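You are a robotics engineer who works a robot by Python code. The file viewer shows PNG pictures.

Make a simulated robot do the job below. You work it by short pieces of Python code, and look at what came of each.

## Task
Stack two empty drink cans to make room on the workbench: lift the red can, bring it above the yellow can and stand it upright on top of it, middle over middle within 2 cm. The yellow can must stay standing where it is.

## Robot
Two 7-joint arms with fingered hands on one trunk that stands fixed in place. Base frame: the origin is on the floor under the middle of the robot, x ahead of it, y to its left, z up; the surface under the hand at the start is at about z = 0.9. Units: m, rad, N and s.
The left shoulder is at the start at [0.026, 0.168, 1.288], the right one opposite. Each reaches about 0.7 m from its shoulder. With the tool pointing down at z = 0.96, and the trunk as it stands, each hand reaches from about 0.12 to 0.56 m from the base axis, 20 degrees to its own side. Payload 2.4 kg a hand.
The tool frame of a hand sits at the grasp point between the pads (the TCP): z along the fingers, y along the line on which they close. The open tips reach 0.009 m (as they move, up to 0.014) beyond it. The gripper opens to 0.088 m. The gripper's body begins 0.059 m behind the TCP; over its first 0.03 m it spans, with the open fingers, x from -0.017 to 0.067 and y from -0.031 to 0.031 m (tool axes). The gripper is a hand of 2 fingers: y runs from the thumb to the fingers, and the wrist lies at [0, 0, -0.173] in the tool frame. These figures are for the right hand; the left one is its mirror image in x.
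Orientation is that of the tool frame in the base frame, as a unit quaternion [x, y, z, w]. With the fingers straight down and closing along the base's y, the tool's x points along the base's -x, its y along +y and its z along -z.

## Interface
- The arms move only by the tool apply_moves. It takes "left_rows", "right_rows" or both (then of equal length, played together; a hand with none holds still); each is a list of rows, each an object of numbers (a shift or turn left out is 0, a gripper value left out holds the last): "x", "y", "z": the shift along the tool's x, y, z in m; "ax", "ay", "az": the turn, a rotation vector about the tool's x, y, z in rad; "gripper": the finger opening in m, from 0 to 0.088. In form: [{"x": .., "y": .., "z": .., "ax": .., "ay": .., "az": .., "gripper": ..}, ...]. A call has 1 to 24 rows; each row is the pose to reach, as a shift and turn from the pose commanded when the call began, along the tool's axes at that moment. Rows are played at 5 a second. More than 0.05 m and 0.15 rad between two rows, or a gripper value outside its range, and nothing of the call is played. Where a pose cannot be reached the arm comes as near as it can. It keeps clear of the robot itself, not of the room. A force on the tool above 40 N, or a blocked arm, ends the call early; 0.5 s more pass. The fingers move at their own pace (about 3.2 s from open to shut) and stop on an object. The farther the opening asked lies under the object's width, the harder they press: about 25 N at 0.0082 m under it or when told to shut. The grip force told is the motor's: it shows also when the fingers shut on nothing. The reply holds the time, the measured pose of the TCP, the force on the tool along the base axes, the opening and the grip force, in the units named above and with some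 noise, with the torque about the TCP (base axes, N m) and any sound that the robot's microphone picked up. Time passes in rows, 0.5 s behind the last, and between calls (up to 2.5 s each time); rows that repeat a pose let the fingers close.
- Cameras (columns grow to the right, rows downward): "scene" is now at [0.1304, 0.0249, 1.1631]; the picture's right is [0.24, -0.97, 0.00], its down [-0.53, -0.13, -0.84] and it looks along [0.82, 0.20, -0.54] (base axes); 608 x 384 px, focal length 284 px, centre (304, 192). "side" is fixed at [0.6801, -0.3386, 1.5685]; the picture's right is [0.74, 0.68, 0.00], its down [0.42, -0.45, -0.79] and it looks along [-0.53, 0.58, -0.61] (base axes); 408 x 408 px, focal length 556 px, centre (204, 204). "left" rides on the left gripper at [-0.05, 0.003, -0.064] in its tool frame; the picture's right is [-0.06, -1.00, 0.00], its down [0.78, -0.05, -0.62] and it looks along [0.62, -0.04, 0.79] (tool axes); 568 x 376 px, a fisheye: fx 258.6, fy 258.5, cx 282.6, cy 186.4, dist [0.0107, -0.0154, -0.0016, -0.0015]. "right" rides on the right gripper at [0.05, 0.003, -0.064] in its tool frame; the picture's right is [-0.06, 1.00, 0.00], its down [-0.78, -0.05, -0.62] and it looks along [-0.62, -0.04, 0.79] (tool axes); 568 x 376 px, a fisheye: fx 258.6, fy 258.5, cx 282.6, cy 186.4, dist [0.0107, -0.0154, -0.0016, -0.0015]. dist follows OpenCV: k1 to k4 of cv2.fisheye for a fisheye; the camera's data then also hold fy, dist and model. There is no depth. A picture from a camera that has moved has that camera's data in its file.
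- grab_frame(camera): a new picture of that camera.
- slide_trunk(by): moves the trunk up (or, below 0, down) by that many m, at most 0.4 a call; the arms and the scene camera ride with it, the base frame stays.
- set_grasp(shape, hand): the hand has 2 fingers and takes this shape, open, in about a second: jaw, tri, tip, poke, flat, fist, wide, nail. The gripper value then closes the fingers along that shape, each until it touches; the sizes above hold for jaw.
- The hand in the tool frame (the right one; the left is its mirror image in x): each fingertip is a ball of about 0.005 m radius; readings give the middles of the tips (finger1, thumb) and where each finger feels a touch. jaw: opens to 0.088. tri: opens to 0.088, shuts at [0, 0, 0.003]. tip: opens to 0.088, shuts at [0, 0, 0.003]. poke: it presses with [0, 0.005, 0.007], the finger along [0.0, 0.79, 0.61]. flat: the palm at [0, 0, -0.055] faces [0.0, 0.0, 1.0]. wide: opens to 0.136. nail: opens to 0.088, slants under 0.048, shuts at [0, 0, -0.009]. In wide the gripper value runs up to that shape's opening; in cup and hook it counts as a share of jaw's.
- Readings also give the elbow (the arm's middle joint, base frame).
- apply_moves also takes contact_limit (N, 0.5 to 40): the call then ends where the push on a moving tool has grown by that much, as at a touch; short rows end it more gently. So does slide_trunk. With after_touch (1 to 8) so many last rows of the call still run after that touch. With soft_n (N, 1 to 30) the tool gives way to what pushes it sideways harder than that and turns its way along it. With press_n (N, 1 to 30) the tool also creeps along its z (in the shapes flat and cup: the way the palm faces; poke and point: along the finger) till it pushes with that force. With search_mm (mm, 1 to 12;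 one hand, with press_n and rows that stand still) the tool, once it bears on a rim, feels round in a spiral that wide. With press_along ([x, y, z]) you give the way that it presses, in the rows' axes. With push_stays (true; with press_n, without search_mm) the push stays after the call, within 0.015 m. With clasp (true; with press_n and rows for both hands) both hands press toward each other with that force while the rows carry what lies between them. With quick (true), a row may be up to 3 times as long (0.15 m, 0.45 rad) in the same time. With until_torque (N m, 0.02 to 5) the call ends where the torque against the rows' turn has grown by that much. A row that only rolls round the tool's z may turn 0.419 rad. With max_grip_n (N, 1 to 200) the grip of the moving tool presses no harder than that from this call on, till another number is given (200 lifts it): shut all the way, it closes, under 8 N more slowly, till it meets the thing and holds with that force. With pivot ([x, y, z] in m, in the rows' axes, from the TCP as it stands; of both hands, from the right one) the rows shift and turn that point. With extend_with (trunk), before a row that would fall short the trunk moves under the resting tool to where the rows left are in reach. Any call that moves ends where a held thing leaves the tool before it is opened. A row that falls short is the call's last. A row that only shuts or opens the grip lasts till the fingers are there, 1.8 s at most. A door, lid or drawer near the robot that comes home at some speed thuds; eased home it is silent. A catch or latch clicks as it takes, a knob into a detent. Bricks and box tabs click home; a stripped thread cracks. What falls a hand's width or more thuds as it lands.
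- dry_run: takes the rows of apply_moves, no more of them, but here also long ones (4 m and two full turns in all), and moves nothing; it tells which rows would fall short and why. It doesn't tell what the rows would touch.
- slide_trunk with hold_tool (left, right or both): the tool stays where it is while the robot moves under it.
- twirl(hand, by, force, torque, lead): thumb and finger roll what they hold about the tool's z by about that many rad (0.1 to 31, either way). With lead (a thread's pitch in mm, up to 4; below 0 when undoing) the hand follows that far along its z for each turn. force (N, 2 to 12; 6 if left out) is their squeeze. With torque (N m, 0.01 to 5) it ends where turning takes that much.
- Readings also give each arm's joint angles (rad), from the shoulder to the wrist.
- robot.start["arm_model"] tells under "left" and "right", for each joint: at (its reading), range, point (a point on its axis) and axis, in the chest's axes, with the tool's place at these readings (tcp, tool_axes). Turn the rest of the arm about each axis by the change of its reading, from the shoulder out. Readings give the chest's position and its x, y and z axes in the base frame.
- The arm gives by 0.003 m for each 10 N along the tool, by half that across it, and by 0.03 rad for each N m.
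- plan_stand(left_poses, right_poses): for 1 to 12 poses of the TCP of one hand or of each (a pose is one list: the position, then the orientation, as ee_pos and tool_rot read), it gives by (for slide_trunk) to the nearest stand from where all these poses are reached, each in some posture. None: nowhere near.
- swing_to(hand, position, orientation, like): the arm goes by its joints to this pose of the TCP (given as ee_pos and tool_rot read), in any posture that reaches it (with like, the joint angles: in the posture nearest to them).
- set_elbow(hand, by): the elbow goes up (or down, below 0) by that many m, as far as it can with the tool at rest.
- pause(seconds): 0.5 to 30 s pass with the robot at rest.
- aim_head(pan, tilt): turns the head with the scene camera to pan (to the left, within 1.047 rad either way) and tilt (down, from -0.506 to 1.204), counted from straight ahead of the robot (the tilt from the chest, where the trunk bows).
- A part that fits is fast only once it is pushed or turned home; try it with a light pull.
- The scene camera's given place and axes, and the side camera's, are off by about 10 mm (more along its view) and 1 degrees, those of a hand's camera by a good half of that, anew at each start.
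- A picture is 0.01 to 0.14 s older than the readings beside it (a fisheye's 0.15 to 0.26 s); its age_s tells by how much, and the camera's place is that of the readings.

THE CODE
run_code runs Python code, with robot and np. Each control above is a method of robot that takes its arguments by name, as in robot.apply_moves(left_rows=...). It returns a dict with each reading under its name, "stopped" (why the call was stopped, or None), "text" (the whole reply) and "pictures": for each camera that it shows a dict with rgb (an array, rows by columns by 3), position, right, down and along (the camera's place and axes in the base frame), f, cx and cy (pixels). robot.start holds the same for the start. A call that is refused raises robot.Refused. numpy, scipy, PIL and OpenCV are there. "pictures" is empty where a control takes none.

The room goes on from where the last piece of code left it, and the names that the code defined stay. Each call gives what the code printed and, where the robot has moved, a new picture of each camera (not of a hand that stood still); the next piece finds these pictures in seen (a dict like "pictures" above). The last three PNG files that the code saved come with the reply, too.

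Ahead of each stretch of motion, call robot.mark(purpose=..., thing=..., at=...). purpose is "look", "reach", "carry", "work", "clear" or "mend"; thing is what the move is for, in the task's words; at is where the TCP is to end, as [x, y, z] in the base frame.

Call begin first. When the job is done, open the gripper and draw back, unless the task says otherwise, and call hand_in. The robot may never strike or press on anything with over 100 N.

Request:
begin()

```text
The code runs in /workdir/runs/start0.
clock: 0.0
left_ee_pos: [0.3227, 0.2246, 1.241]
left_tool_rot: [0.0, 1.0, -0.001, -0.001]
left_ft_force: [0.6, -0.9, 0.1]
left_torque: [-0.04, -0.02, 0.01]
left_gripper_width: 0.0879
left_finger_force: 0.1
left_shape: jaw
left_fingertips: [[0.0003, 0.049, 0.0022], [-0.0005, -0.0493, 0.0037]]
left_joint angles: [1.614, 1.087, -1.089, 2.019, -1.333, 2.011, -0.583]
left_elbow: [0.1715, 0.3937, 1.3033]
right_ee_pos: [0.3509, -0.0679, 1.311]
right_tool_rot: [0.0, 1.0, -0.001, -0.002]
right_ft_force: [0.1, 0.0, -0.5]
right_torque: [0.0, 0.0, 0.01]
right_gripper_width: 0.0881
right_finger_force: 0.1
right_shape: jaw
right_fingertips: [[0.0005, 0.0486, 0.004], [0.0, -0.0492, 0.0031]]
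right_joint angles: [1.897, 0.503, -1.229, 1.676, 1.913, -2.011, -0.274]
right_elbow: [0.2603, -0.2724, 1.3752]
trunk travel left (down, up): [-0.517, 0.333]
chest position: [0.0109, 0.0012, 1.289]
chest axes: [[0.9996, 0.0, -0.029], [0.0, 1.0, -0.0007], [0.029, 0.0007, 0.9996]]
head pan, tilt: [0.237, 0.572]
at 0 s; pictures: scene, right, left, side
```

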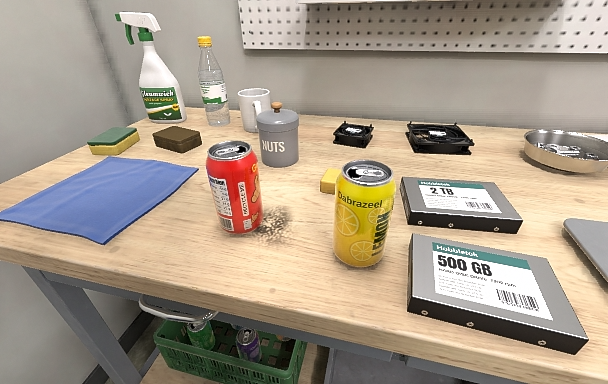

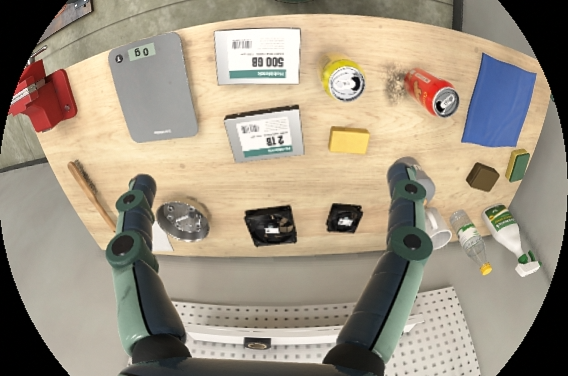

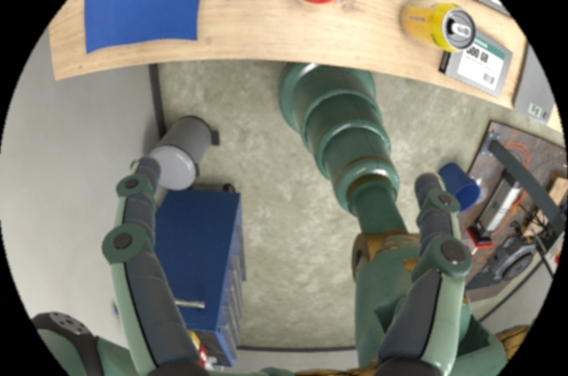

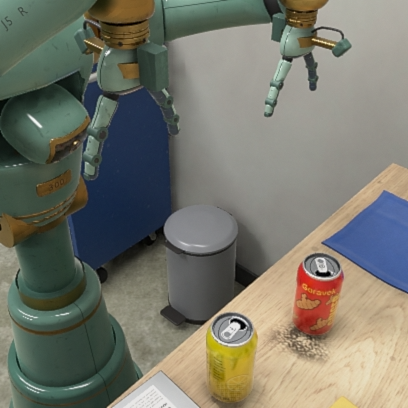

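```python
from PIL import Image
import cv2
S=robot.start
print({k:v for k,v in S.items() if k not in('pictures','text')})
P=S['pictures']
for k,v in P.items():
    print(k,{a:b for a,b in v.items() if a!='rgb'})
def crop(p,box,s,name):
    im=Image.fromarray(np.asarray(p['rgb']).astype(np.uint8)).crop(box)
    im=im.resize((im.width*s,im.height*s),Image.BICUBIC); im.save(name)
crop(P['scene'],(190,125,410,285),5,'a.png')
crop(P['side'],(190,238,360,408),6,'b.png')
crop(P['right'],(310,40,480,130),6,'c.png')
```

```text
{'stopped': None, 'clock': 0.0, 'left_ee_pos': [0.3227, 0.2246, 1.241], 'left_tool_rot': [0.0, 1.0, -0.001, -0.001], 'left_ft_force': [0.6, -0.9, 0.1], 'left_torque': [-0.04, -0.02, 0.01], 'left_gripper_width': 0.0879, 'left_finger_force': 0.1, 'left_shape': 'jaw', 'left_fingertips': [[0.0003, 0.049, 0.0022], [-0.0005, -0.0493, 0.0037]], 'left_joint angles': [1.614, 1.087, -1.089, 2.019, -1.333, 2.011, -0.583], 'left_elbow': [0.1715, 0.3937, 1.3033], 'right_ee_pos': [0.3509, -0.0679, 1.311], 'right_tool_rot': [0.0, 1.0, -0.001, -0.002], 'right_ft_force': [0.1, 0.0, -0.5], 'right_torque': [0.0, 0.0, 0.01], 'right_gripper_width': 0.0881, 'right_finger_force': 0.1, 'right_shape': 'jaw', 'right_fingertips': [[0.0005, 0.0486, 0.004], [0.0, -0.0492, 0.0031]], 'right_joint angles': [1.897, 0.503, -1.229, 1.676, 1.913, -2.011, -0.274], 'right_elbow': [0.2603, -0.2724, 1.3752], 'trunk travel left (down, up)': [-0.517, 0.333], 'chest position': [0.0109, 0.0012, 1.289], 'chest axes': [[0.9996, 0.0, -0.029], [0.0, 1.0, -0.0007], [0.029, 0.0007, 0.9996]], 'head pan, tilt': [0.237, 0.572], 'arm_model': {'left': {'at': [1.61478, 1.08664, -1.08961, 2.01952, -1.33326, 2.00992, -0.58277], 'range': [[-1.15192, 2.96706], [-0.40143, 2.56563], [-2.56563, 2.56563], [0.03491, 2.51327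], [-2.86234, 2.86234], [-2.00713, 2.00713], [-3.00197, 3.00197]], 'point': [[0.0158, 0.1028, 0.0004], [0.0158, 0.1669, 0.0004], [0.0535, 0.2387, 0.0023], [0.1625, 0.3948, 0.0203], [0.2218, 0.3514, 0.0619], [0.304, 0.2231, 0.1365], [0.3058, 0.2232, 0.0816]], 'axis': [[0.0, -1.0, -0.0007], [-0.0471, -0.0007, 0.9989], [-0.4649, -0.8851, -0.0226], [0.451, -0.2148, -0.8663], [-0.4848, 0.756, -0.4398], [0.8345, 0.5504, 0.0263], [-0.031, -0.0007, 0.9995]], 'slides': [False, False, False, False, False, False, False], 'tcp': [0.3094, 0.2232, -0.0365], 'tool_axes': [[-0.9995, -0.0001, -0.031], [-0.0001, 1.0, 0.0007], [0.031, 0.0007, -0.9995]]}, 'right': {'at': [1.8963, 0.50283, -1.22801, 1.67569, 1.91218, -2.00992, -0.27489], 'range': [[-1.15192, 2.96706], [-0.40143, 2.56563], [-2.56563, 2.56563], [0.03491, 2.51327], [-2.86234, 2.86234], [-2.00713, 2.00713], [-3.00197, 3.00197]], 'point': [[0.0158, -0.1047, 0.0002], [0.0158, -0.1688, 0.0002], [0.0831, -0.2079, 0.0231], [0.2489, -0.2765, 0.0894], [0.291, -0.2177, 0.133], [0.3305, -0.0699, 0.2066], [0.3322, -0.0699, 0.1516]], 'axis': [[0.0, -1.0, -0.0007], [0.3229, 0.0007, -0.9464], [0.8293, -0.4821, 0.2826], [-0.4574, -0.2952, 0.8388], [0.2323, 0.8709, 0.4331], [0.962, -0.2715, 0.0299], [0.0312, 0.0006, -0.9995]], 'slides': [False, False, False, False, False, False, False], 'tcp': [0.3359, -0.0698, 0.0336], 'tool_axes': [[-0.9995, 0.0001, -0.0312], [0.0001, 1.0, 0.0006], [0.0312, 0.0006, -0.9995]]}}}
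scene {'position': array([0.1304, 0.0249, 1.1631]), 'right': array([ 0.2359, -0.9718,  0.    ]), 'down': array([-0.5286, -0.1283, -0.8391]), 'along': array([ 0.8154,  0.1979, -0.544 ]), 'f': 283.7, 'cx': 304.0, 'cy': 192.0, 'age_s': 0.035}
right {'position': array([ 0.302 , -0.0652,  1.3752]), 'right': array([ 6.100e-02,  9.982e-01, -3.000e-04]), 'down': array([ 0.7844, -0.0478,  0.6184]), 'along': array([ 0.6172, -0.0381, -0.7859]), 'f': 258.6, 'cx': 282.6, 'cy': 186.4, 'fy': 258.5, 'dist': array([ 0.0107, -0.0154, -0.0016, -0.0015]), 'model': 'fisheye', 'age_s': 0.203}
left {'position': array([0.3728, 0.2283, 1.3061]), 'right': array([ 6.270e-02, -9.981e-01, -6.000e-04]), 'down': array([-0.7837, -0.0495,  0.6192]), 'along': array([-0.6179, -0.0384, -0.7853]), 'f': 258.6, 'cx': 282.6, 'cy': 186.4, 'fy': 258.5, 'dist': array([ 0.0107, -0.0154, -0.0016, -0.0015]), 'model': 'fisheye', 'age_s': 0.207}
side {'position': array([ 0.6801, -0.3386,  1.5685]), 'right': array([0.7366, 0.6764, 0.    ]), 'down': array([ 0.4153, -0.4522, -0.7893]), 'along': array([-0.5339,  0.5814, -0.614 ]), 'f': 555.8, 'cx': 204.0, 'cy': 204.0, 'age_s': 0.044}
at 0 s; pictures: a.png, b.png, c.png
```

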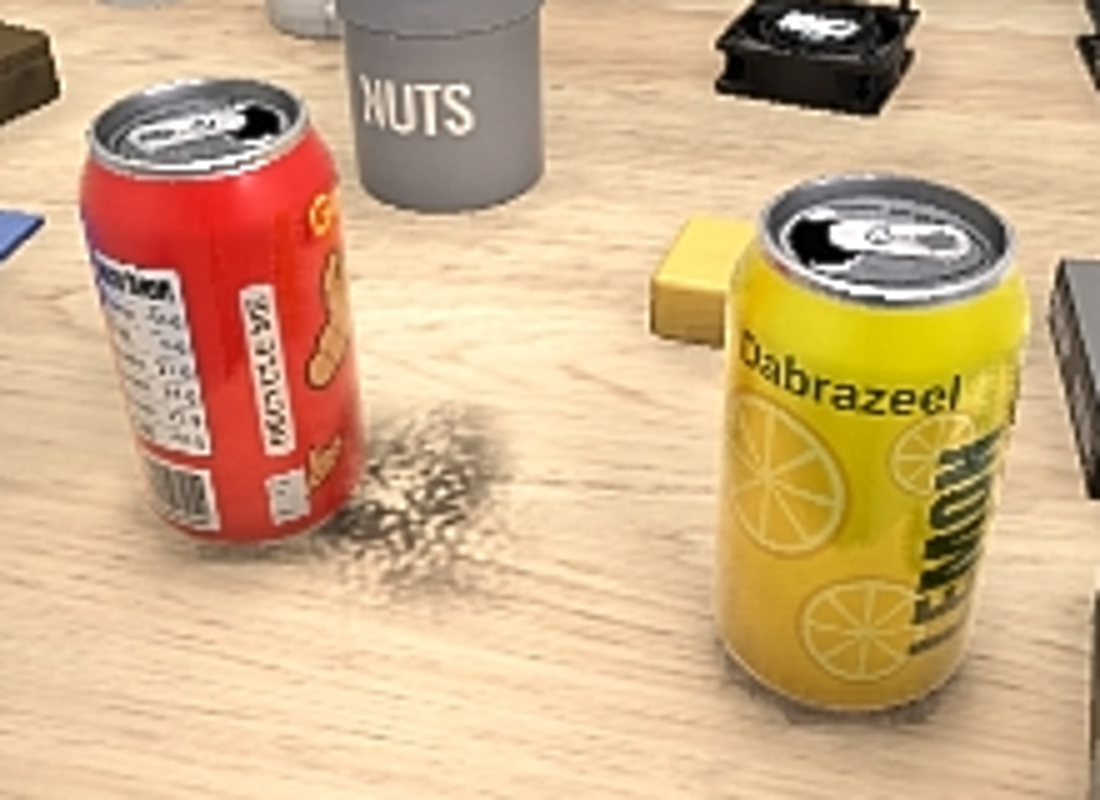

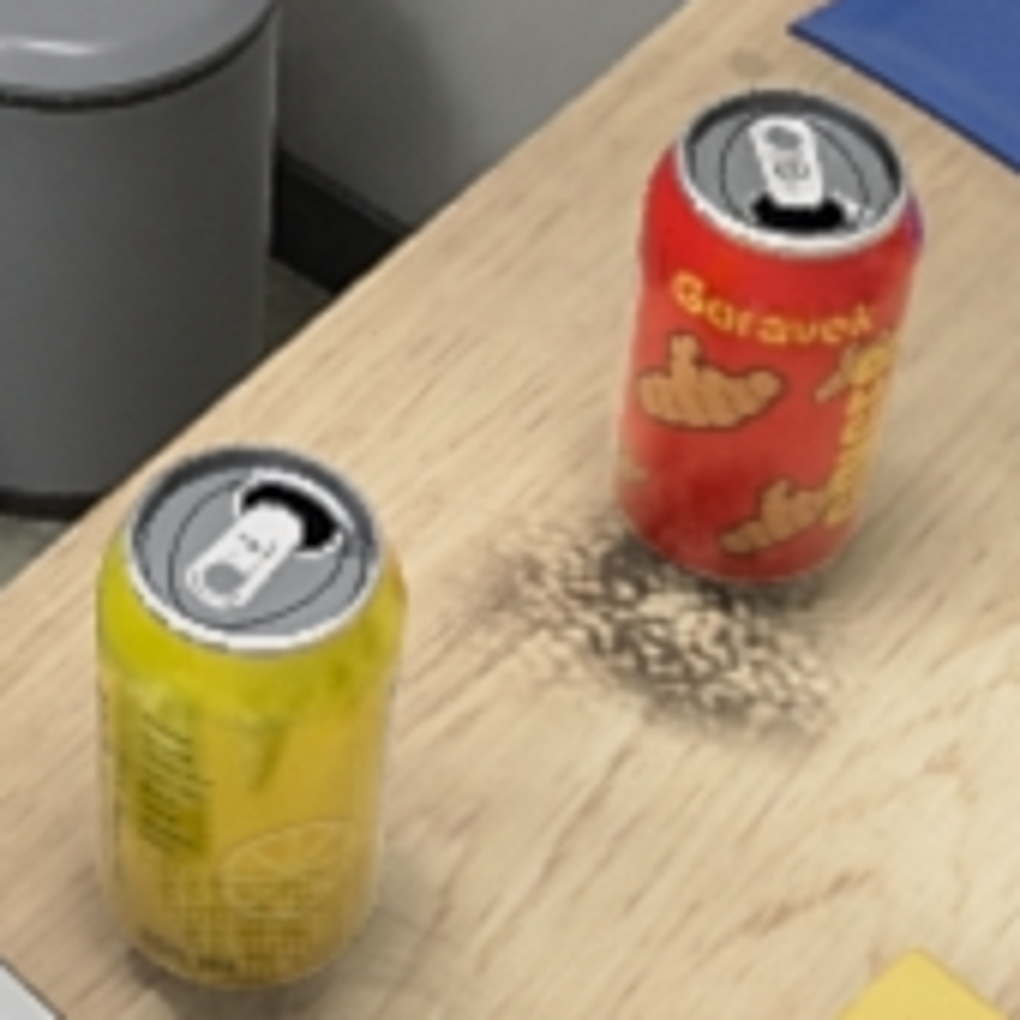

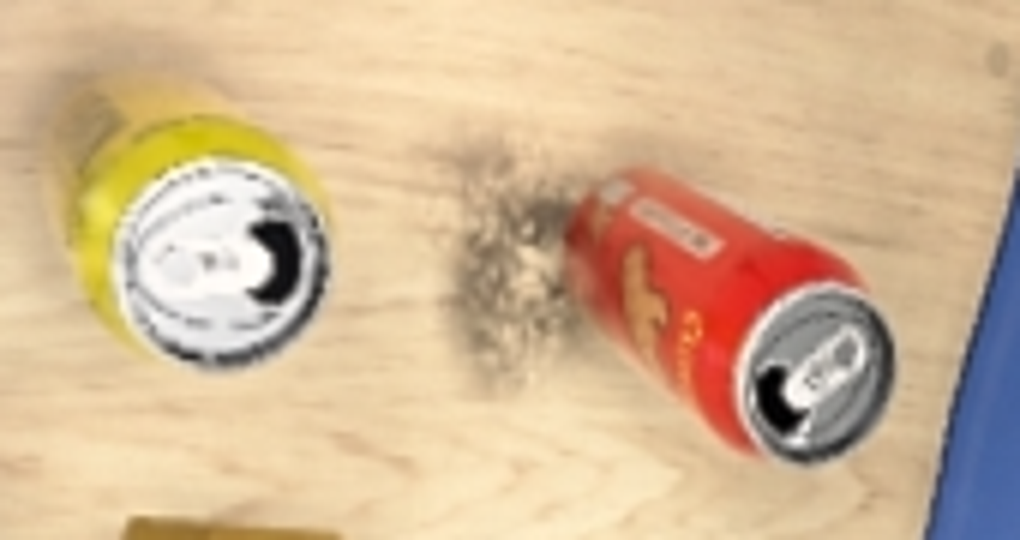

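```python
from scipy.spatial.transform import Rotation as Rot
from scipy.optimize import least_squares
def ray(p,u,v):
    if p.get('model')=='fisheye':
        K=np.array([[p['f'],0,p['cx']],[0,p['fy'],p['cy']],[0,0,1]])
        x,y=cv2.fisheye.undistortPoints(np.array([[[u,v]]],float),K,np.array(p['dist'],float))[0,0]
    else:
        x,y=(u-p['cx'])/p['f'],(v-p['cy'])/p['f']
    d=x*np.array(p['right'])+y*np.array(p['down'])+np.array(p['along'])
    return np.array(p['position']),d/np.linalg.norm(d)
def proj(p,X):
    X=np.atleast_2d(X)-np.array(p['position'])
    x,y,z=X@np.array(p['right']),X@np.array(p['down']),X@np.array(p['along'])
    if p.get('model')=='fisheye':
        r=np.hypot(x,y);t=np.arctan2(r,z);k=p['dist']
        td=t*(1+k[0]*t**2+k[1]*t**4+k[2]*t**6+k[3]*t**8)
        return np.c_[p['cx']+p['f']*td*x/r,p['cy']+p['fy']*td*y/r]
    return np.c_[p['cx']+p['f']*x/z,p['cy']+p['f']*y/z]
def tri(rs):
    A=sum(np.eye(3)-np.outer(d,d) for o,d in rs);b=sum((np.eye(3)-np.outer(d,d))@o for o,d in rs)
    X=np.linalg.solve(A,b)
    return X,[np.round((np.eye(3)-np.outer(d,d))@(X-o),4) for o,d in rs]
def onz(r,z): o,d=r; return o+d*(z-o[2])/d[2]
red=[ray(P['scene'],229.6,150.4),ray(P['side'],322.2,266.7),ray(P['right'],446,102.3)]
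yel=[ray(P['scene'],367.6,172.6),ray(P['side'],232.2,329.8),ray(P['right'],347,84.2),ray(P['left'],459,28.5)]
print(tri(red));print(tri(yel))
for z in (1.0,1.01,1.02,1.03):
    print(z,[onz(r,z).round(4) for r in red],[onz(r,z).round(4) for r in yel])
crop(P['left'],(290,0,490,70),5,'a.png')
```

```text
(array([0.42269023, 0.19089417, 1.01711412]), [array([0.0006, 0.0005, 0.0018]), array([ 0.0017,  0.0008, -0.0001]), array([-0.0023, -0.0012, -0.0017])])
(array([0.40141992, 0.01944702, 1.0183379 ]), [array([ 0.0004, -0.0021,  0.0008]), array([0.0009, 0.0014, 0.0005]), array([-0.0022, -0.0003, -0.0007]), array([ 0.0008,  0.0009, -0.0006])])
1.0 [array([0.4524, 0.2076, 1.    ]), array([0.4129, 0.2066, 1.    ]), array([0.4315, 0.2057, 1.    ])] [array([0.4335, 0.0212, 1.    ]), array([0.3914, 0.0296, 1.    ]), array([0.409 , 0.0242, 1.    ]), array([0.4024, 0.0047, 1.    ])]
1.01 [array([0.4326, 0.1964, 1.01  ]), array([0.4176, 0.197 , 1.01  ]), array([0.428 , 0.1985, 1.01  ])] [array([0.415 , 0.0214, 1.01  ]), array([0.3965, 0.0231, 1.01  ]), array([0.4062, 0.0219, 1.01  ]), array([0.4015, 0.012 , 1.01  ])]
1.02 [array([0.4129, 0.1852, 1.02  ]), array([0.4223, 0.1874, 1.02  ]), array([0.4246, 0.1913, 1.02  ])] [array([0.3964, 0.0216, 1.02  ]), array([0.4016, 0.0166, 1.02  ]), array([0.4033, 0.0195, 1.02  ]), array([0.4005, 0.0193, 1.02  ])]
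1.03 [array([0.3932, 0.174 , 1.03  ]), array([0.427 , 0.1778, 1.03  ]), array([0.4211, 0.1841, 1.03  ])] [array([0.3778, 0.0218, 1.03  ]), array([0.4066, 0.0102, 1.03  ]), array([0.4005, 0.0171, 1.03  ]), array([0.3995, 0.0266, 1.03  ])]
at 0 s; pictures: a.png
```

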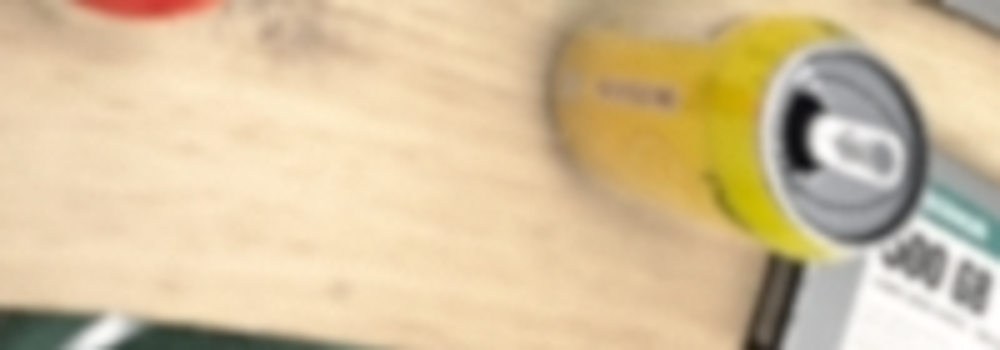

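```python
from PIL import ImageDraw
def circ(c,r,z,n=60):
    t=np.linspace(0,2*np.pi,n);return np.c_[c[0]+r*np.cos(t),c[1]+r*np.sin(t),np.full(n,z)]
def overlay(p,curves,box,s,name):
    im=Image.fromarray(np.asarray(p['rgb']).astype(np.uint8)).crop(box)
    im=im.resize((im.width*s,im.height*s),Image.BICUBIC);d=ImageDraw.Draw(im)
    for c in curves:
        q=(proj(p,c)-np.array(box[:2]))*s
        d.line([tuple(a) for a in q],fill=(0,255,255),width=1)
    im.save(name)
def can(c,top,h=0.122):
    return [circ(c,0.027,top),circ(c,0.033,top-0.016),circ(c,0.033,top-h+0.008),circ(c,0.025,top-h)]
for i,(k,box,s,n) in enumerate([('scene',(190,125,410,285),5,'a.png'),('side',(190,238,360,408),6,'b.png'),('right',(310,40,480,130),6,'c.png')]):
    overlay(P[k],can(onz(red[i],1.018),1.018)+can(onz(yel[i],1.018),1.018),box,s,n)
```

```text
at 0 s; pictures: a.png, b.png, c.png
```

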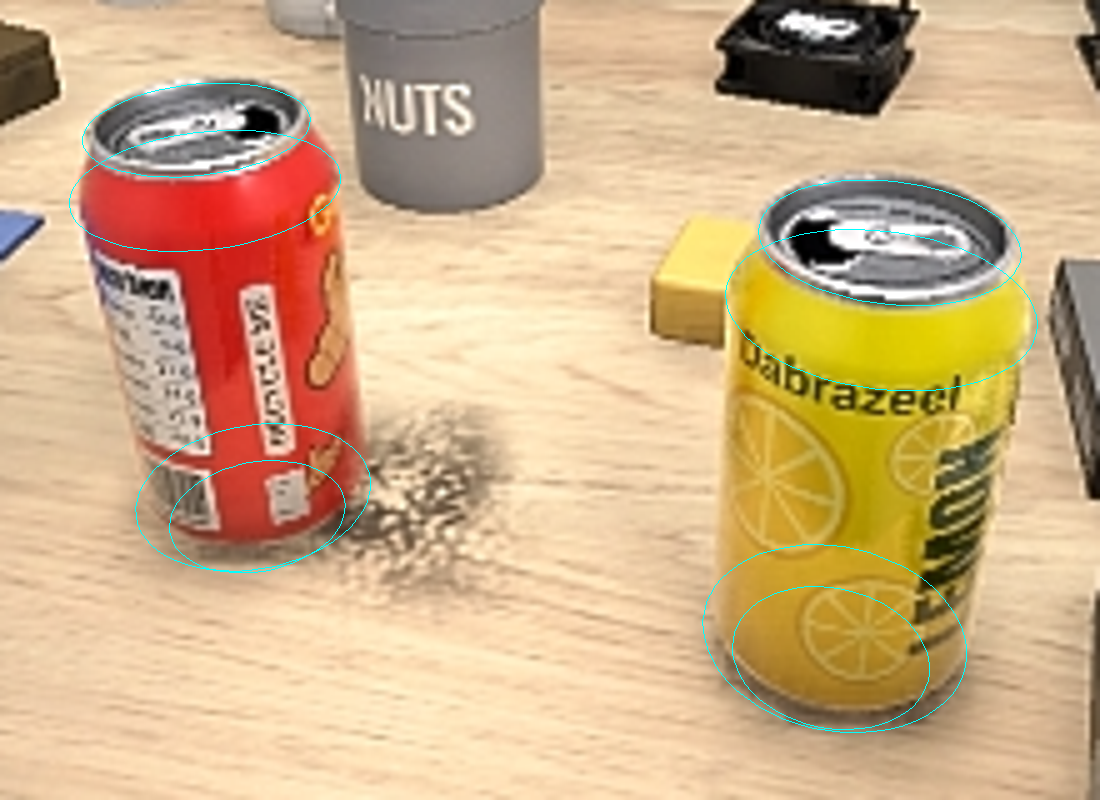

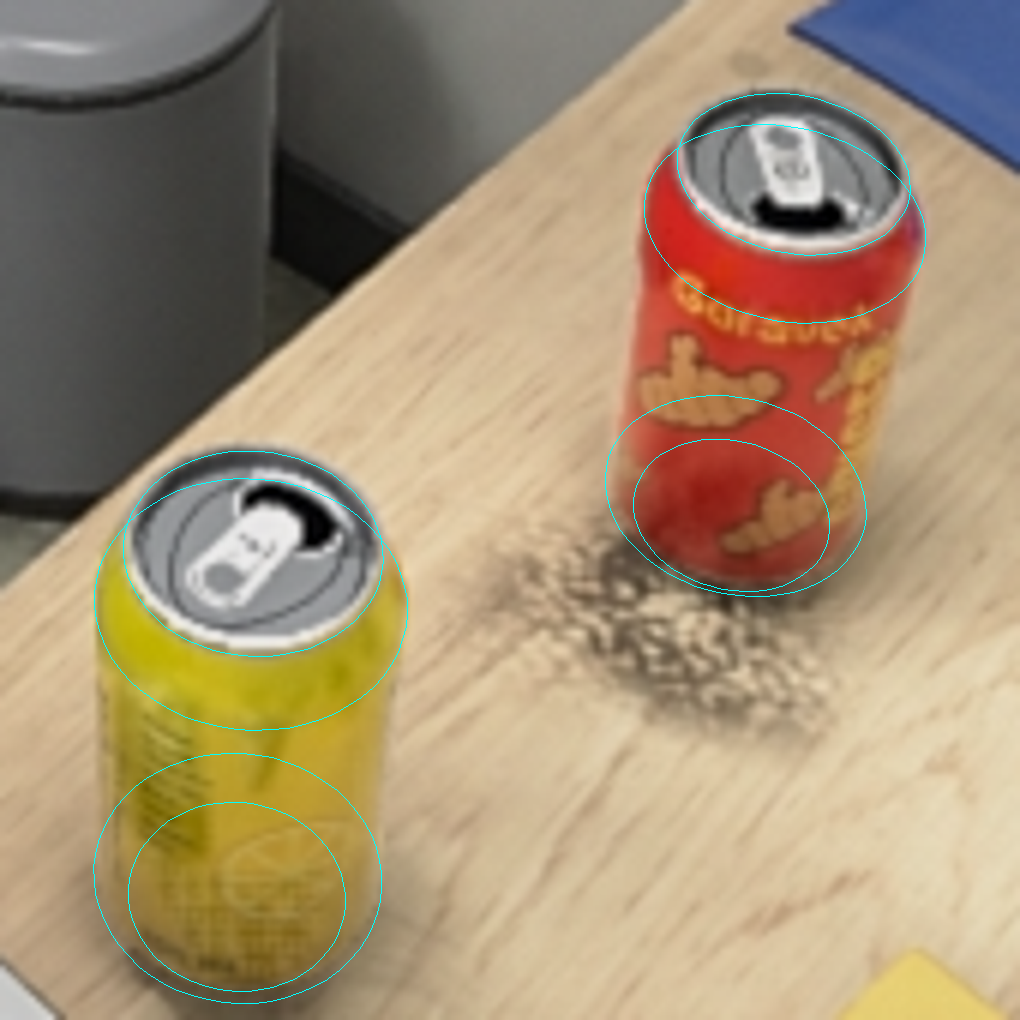

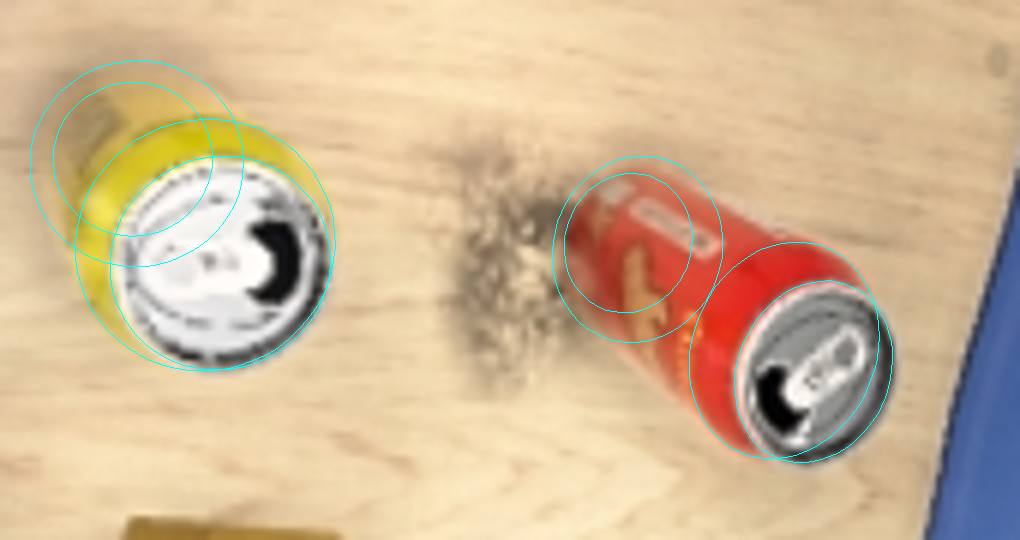

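```python
RED=np.array([0.423,0.191]);YEL=np.array([0.4015,0.0195]);TOP=1.018
Rdown=Rot.from_quat([0,1,0,0])
def mkrows(p0,R0,poses):
    rows=[]
    for ps in poses:
        p,R=ps[0],ps[1]
        d=R0.inv().apply(np.array(p)-np.array(p0));a=(R0.inv()*R).as_rotvec()
        r=dict(x=float(d[0]),y=float(d[1]),z=float(d[2]),ax=float(a[0]),ay=float(a[1]),az=float(a[2]))
        if len(ps)>2 and ps[2] is not None:r['gripper']=float(ps[2])
        rows.append(r)
    return rows
p0=np.array(S['left_ee_pos']);R0=Rot.from_quat(S['left_tool_rot'])
way=[[*RED,1.07],[*RED,0.985],[*RED,1.125],[*YEL,1.125],[*YEL,1.10],[*YEL,1.17],[0.38,0.15,1.2]]
for n in range(2,len(way)+1):
    r=robot.dry_run(left_rows=mkrows(p0,R0,[(w,Rdown) for w in way[:n]]));print(n,r['text'])
# finger joints in the tool frame, from the hand camera
pr=P['right'];Rr=Rot.from_quat(S['right_tool_rot']);tr=np.array(S['right_ee_pos'])
for uv in [(403,168),(411,188),(411,241),(143,183),(131,199),(123,244),(365,350),(160,350)]:
    o,d=ray(pr,*uv);o=Rr.inv().apply(o-tr);d=Rr.inv().apply(d)
    print(uv,[(o+d*(x-o[0])/d[0]).round(4) for x in (0,0.007)])
Image.fromarray(P['side']['rgb']).crop((0,0,408,200)).resize((1224,600),Image.BICUBIC).save('a.png')
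```

```text
2 every row is in reach
left fingertips at the last pose, as now bent (base frame): [[0.422, 0.24, 0.983], [0.422, 0.141, 0.983]]
3 every row is in reach
left fingertips at the last pose, as now bent (base frame): [[0.422, 0.24, 1.123], [0.422, 0.141, 1.123]]
4 every row is in reach
left fingertips at the last pose, as now bent (base frame): [[0.4, 0.068, 1.123], [0.4, -0.031, 1.123]]
5 every row is in reach
left fingertips at the last pose, as now bent (base frame): [[0.401, 0.068, 1.098], [0.401, -0.031, 1.098]]
6 every row is in reach
left fingertips at the last pose, as now bent (base frame): [[0.4, 0.068, 1.168], [0.4, -0.031, 1.168]]
7 every row is in reach
left fingertips at the last pose, as now bent (base frame): [[0.379, 0.199, 1.198], [0.379, 0.1, 1.198]]
(403, 168) [array([0.    , 0.0416, 0.0051]), array([ 0.007 ,  0.036 , -0.0048])]
(411, 188) [array([ 0.    ,  0.0401, -0.0059]), array([ 0.007 ,  0.0348, -0.0142])]
(411, 241) [array([ 0.    ,  0.032 , -0.0266]), array([ 0.007 ,  0.0278, -0.0319])]
(143, 183) [array([ 0.    , -0.0518,  0.0041]), array([ 0.007 , -0.044 , -0.0056])]
(131, 199) [array([ 0.    , -0.0528, -0.0048]), array([ 0.007 , -0.0449, -0.0132])]
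(123, 244) [array([ 0.    , -0.046 , -0.0248]), array([ 0.007 , -0.0391, -0.0304])]
(365, 350) [array([ 0.    ,  0.0148, -0.0518]), array([ 0.007 ,  0.0131, -0.0536])]
(160, 350) [array([ 0.    , -0.025 , -0.0526]), array([ 0.007 , -0.021 , -0.0542])]
at 0 s; pictures: scene, side, a.png
```

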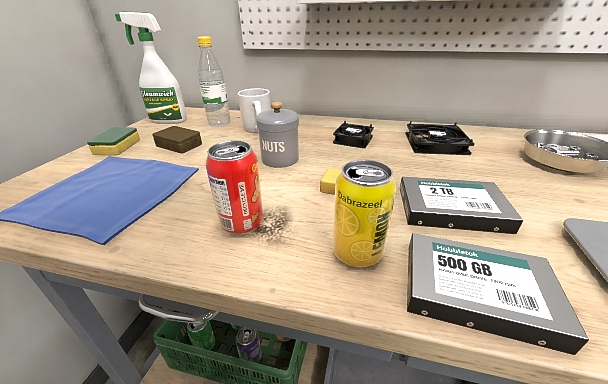

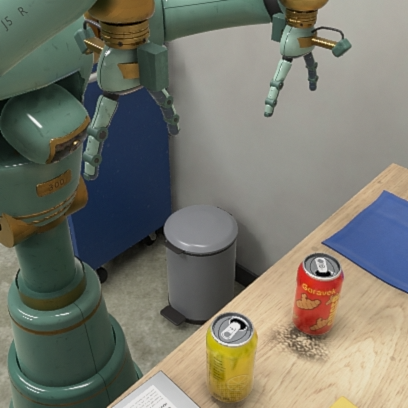

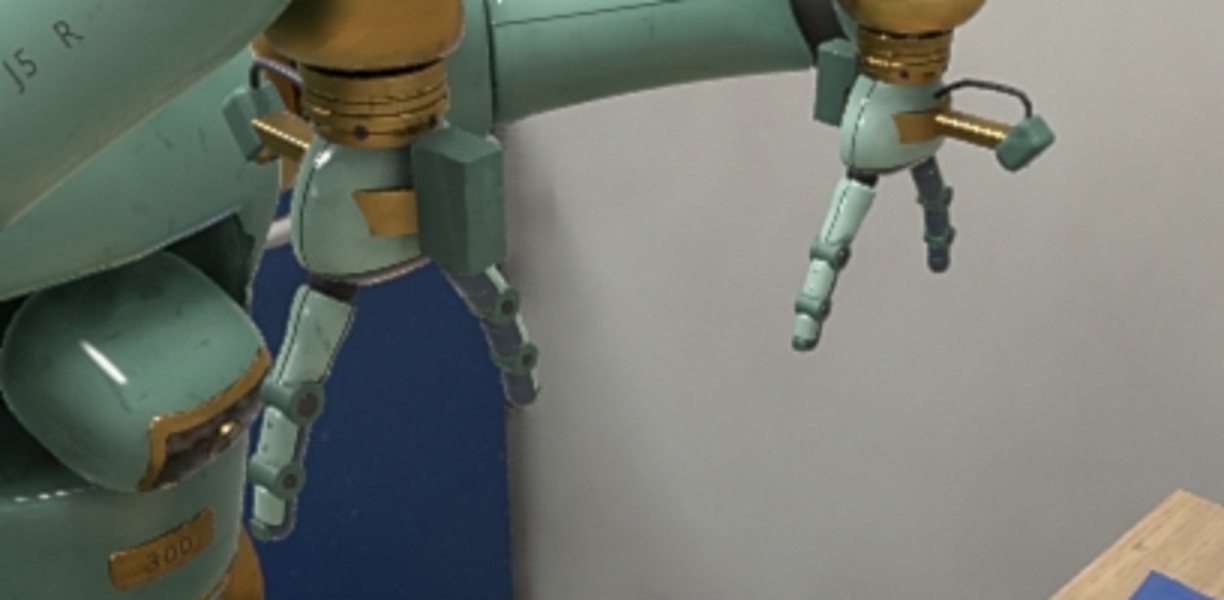

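```python
ps=P['side']
for nm,uv,x in [('tipT',(272,522),0),('j3T',(289,481),-0.006),('j2T',(309,404),-0.007),('baseT',(330,295),0),('tipF',(521,390),0),('j3F',(528,358),-0.006),('j2F',(509,304),-0.007)]:
    o,d=ray(ps,uv[0]/3,uv[1]/3);o=Rr.inv().apply(o-tr);d=Rr.inv().apply(d)
    print(nm,(o+d*(x-o[0])/d[0]).round(4))
crop(P['right'],(90,140,480,376),3,'a.png')
crop(P['left'],(90,140,480,376),3,'b.png')
crop(P['side'],(70,60,200,190),8,'c.png')
```

```text
tipT [ 0.     -0.0526  0.0089]
j3T [-0.006  -0.0493 -0.0059]
j2T [-0.007  -0.0403 -0.0267]
baseT [ 0.     -0.0241 -0.0505]
tipF [0.     0.0456 0.0086]
j3F [-0.006   0.0433 -0.006 ]
j2F [-0.007   0.0351 -0.0278]
at 0 s; pictures: a.png, b.png, c.png
```

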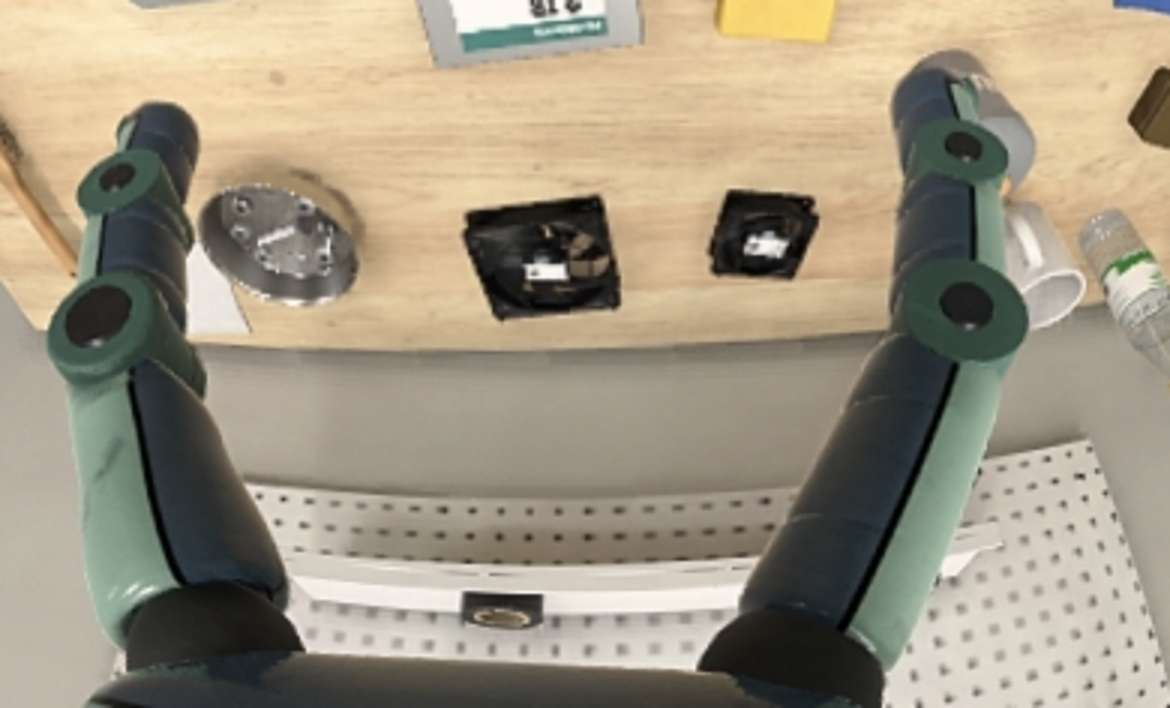

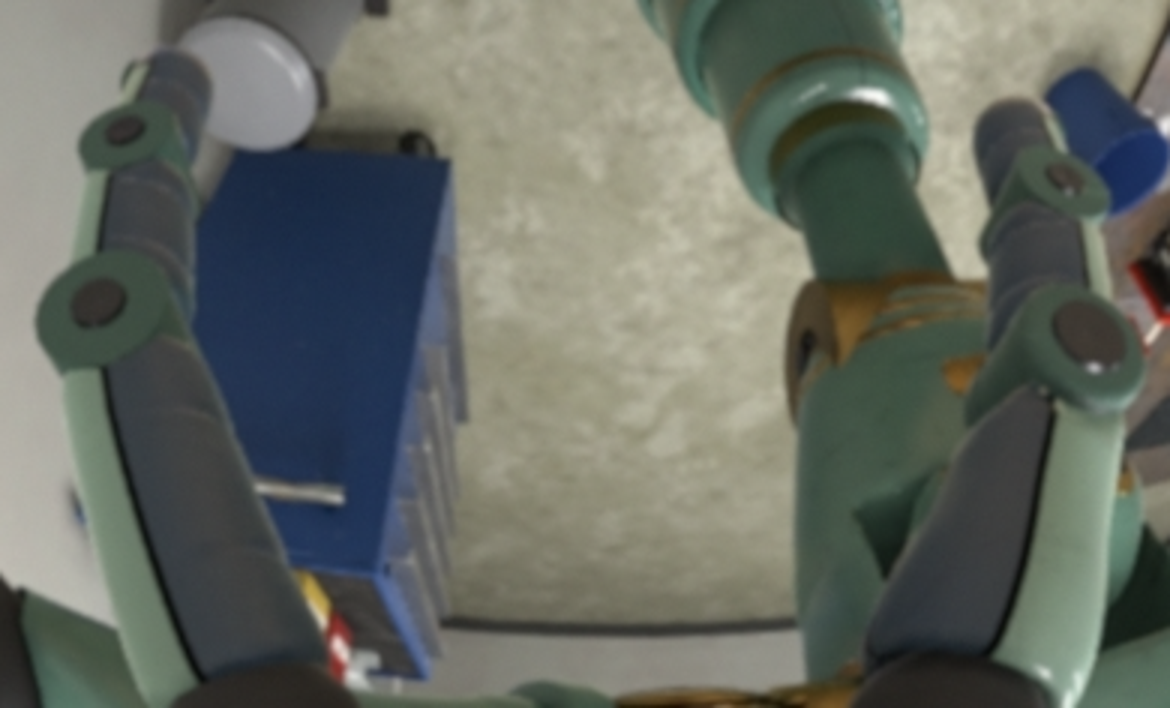

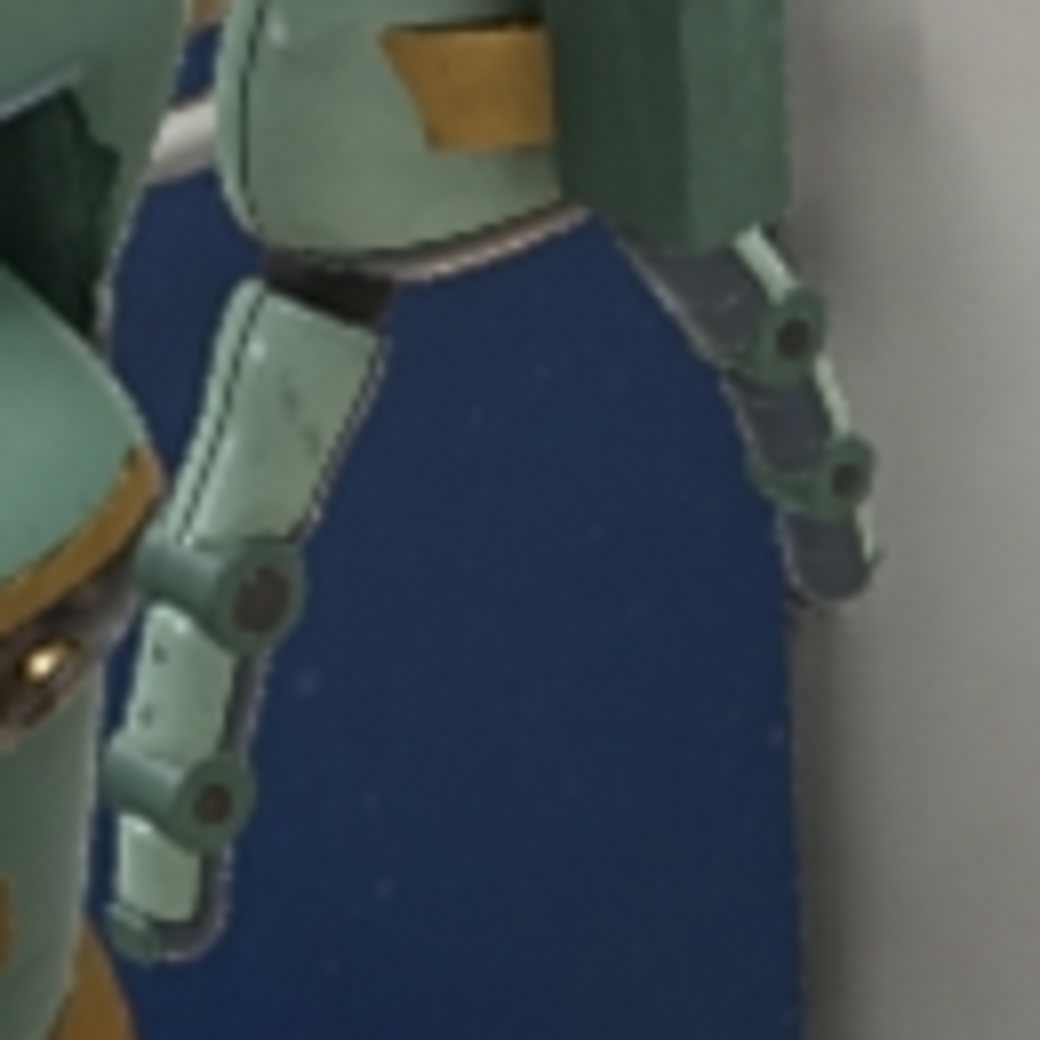

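```python
from math import comb
def bez(pts,n,ease=True):
    pts=np.array(pts,float);m=len(pts)-1
    t=np.linspace(0,1,400);C=sum(comb(m,i)*((1-t)**(m-i)*t**i)[:,None]*pts[i] for i in range(m+1))
    L=np.r_[0,np.cumsum(np.linalg.norm(np.diff(C,axis=0),axis=1))];L/=L[-1]
    s=np.arange(1,n+1)/n
    if ease:s=(1-np.cos(np.pi*s))/2
    return np.c_[[np.interp(s,L,C[:,k]) for k in range(3)]].T
cmd=p0.copy();Rc=R0
def go(path,grip=None,**kw):
    global cmd,Rc,last
    g=grip if isinstance(grip,(list,np.ndarray)) else [grip]*len(path)
    last=robot.apply_moves(left_rows=mkrows(cmd,Rc,[(p,Rdown,gg) for p,gg in zip(path,g)]),**kw)
    cmd=np.array(path[-1]) if not last['stopped'] else np.array(last['left_ee_pos']);Rc=Rdown
    print(last['text']);return last
robot.mark(purpose='reach',thing='red can',at=[*map(float,RED),0.996])
r1=go(bez([cmd,[*RED,1.16],[*RED,1.045]],10))
```

```text
clock: 3.2
left_ee_pos: [0.4229, 0.1925, 1.0467]
left_tool_rot: [0.0, 1.0, 0.001, 0.002]
left_ft_force: [0.4, 0.7, 0.1]
left_torque: [0.02, 0.02, -0.01]
left_gripper_width: 0.0879
left_finger_force: 0.0
left_shape: jaw
left_fingertips: [[0.0003, 0.049, 0.0022], [-0.0005, -0.0493, 0.0037]]
left_joint angles: [1.391, 0.834, -1.517, 1.63, -1.721, 1.477, -0.771]
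left_elbow: [0.2263, 0.3515, 1.2468]
right_ee_pos: [0.3506, -0.0684, 1.3108]
right_tool_rot: [0.0, 1.0, -0.001, -0.002]
right_ft_force: [0.6, -0.1, 0.8]
right_torque: [-0.02, -0.02, 0.02]
right_gripper_width: 0.0881
right_finger_force: 0.1
right_shape: jaw
right_fingertips: [[0.0005, 0.0486, 0.004], [0.0, -0.0494, 0.0031]]
right_joint angles: [1.899, 0.503, -1.227, 1.676, 1.915, -2.012, -0.272]
right_elbow: [0.2651, -0.2744, 1.3711]
left joints allow a turn about the tool's z of: [2.094, -3.84]
trunk travel left (down, up): [-0.517, 0.333]
chest position: [0.0112, 0.0013, 1.2868]
chest axes: [[0.9996, 0.0, -0.0296], [0.0, 1.0, -0.0005], [0.0296, 0.0005, 0.9996]]
head pan, tilt: [0.237, 0.572]
at 3 s; pictures: scene, left, side
```

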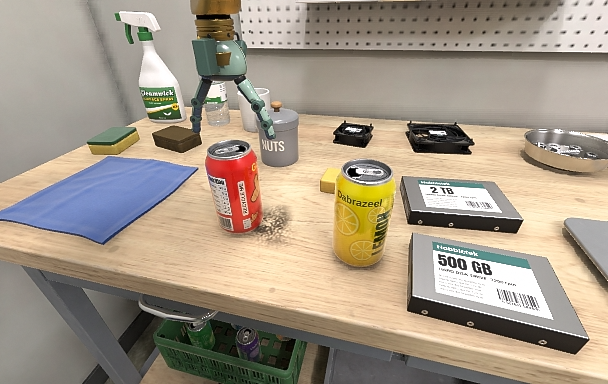

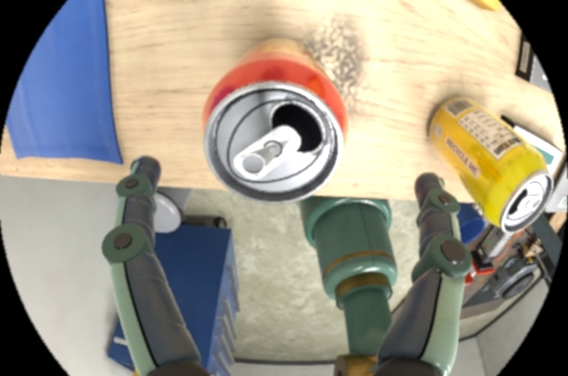

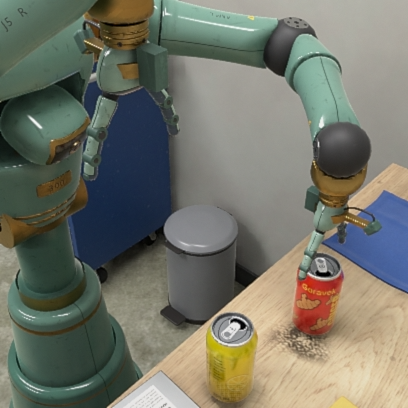

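```python
Q=dict(seen)
def tips(r):
    R=Rot.from_quat(r['left_tool_rot']);return R.apply(np.array(r['left_fingertips']))+np.array(r['left_ee_pos'])
def ball(p,c,r=0.005):
    v=c-p['position'];v/=np.linalg.norm(v);a=np.cross(v,[0,0,1]);a/=np.linalg.norm(a);b=np.cross(v,a)
    t=np.linspace(0,2*np.pi,30)[:,None];return c+r*(a*np.cos(t)+b*np.sin(t))
T=tips(r1);print(T,Q['left']['position'])
for k,box,s,n in [('scene',(180,95,290,185),10,'a.png'),('side',(280,205,370,300),10,'b.png'),('left',(110,30,470,230),4,'c.png')]:
    overlay(Q[k],[circ(RED,0.027,TOP)]+[ball(Q[k],t) for t in T],box,s,n)
```

```text
[[0.42260861 0.2415043  1.04459682]
 [0.42341499 0.1432075  1.04290344]] [0.4717 0.1948 1.111 ]
at 3 s; pictures: a.png, b.png, c.png
```

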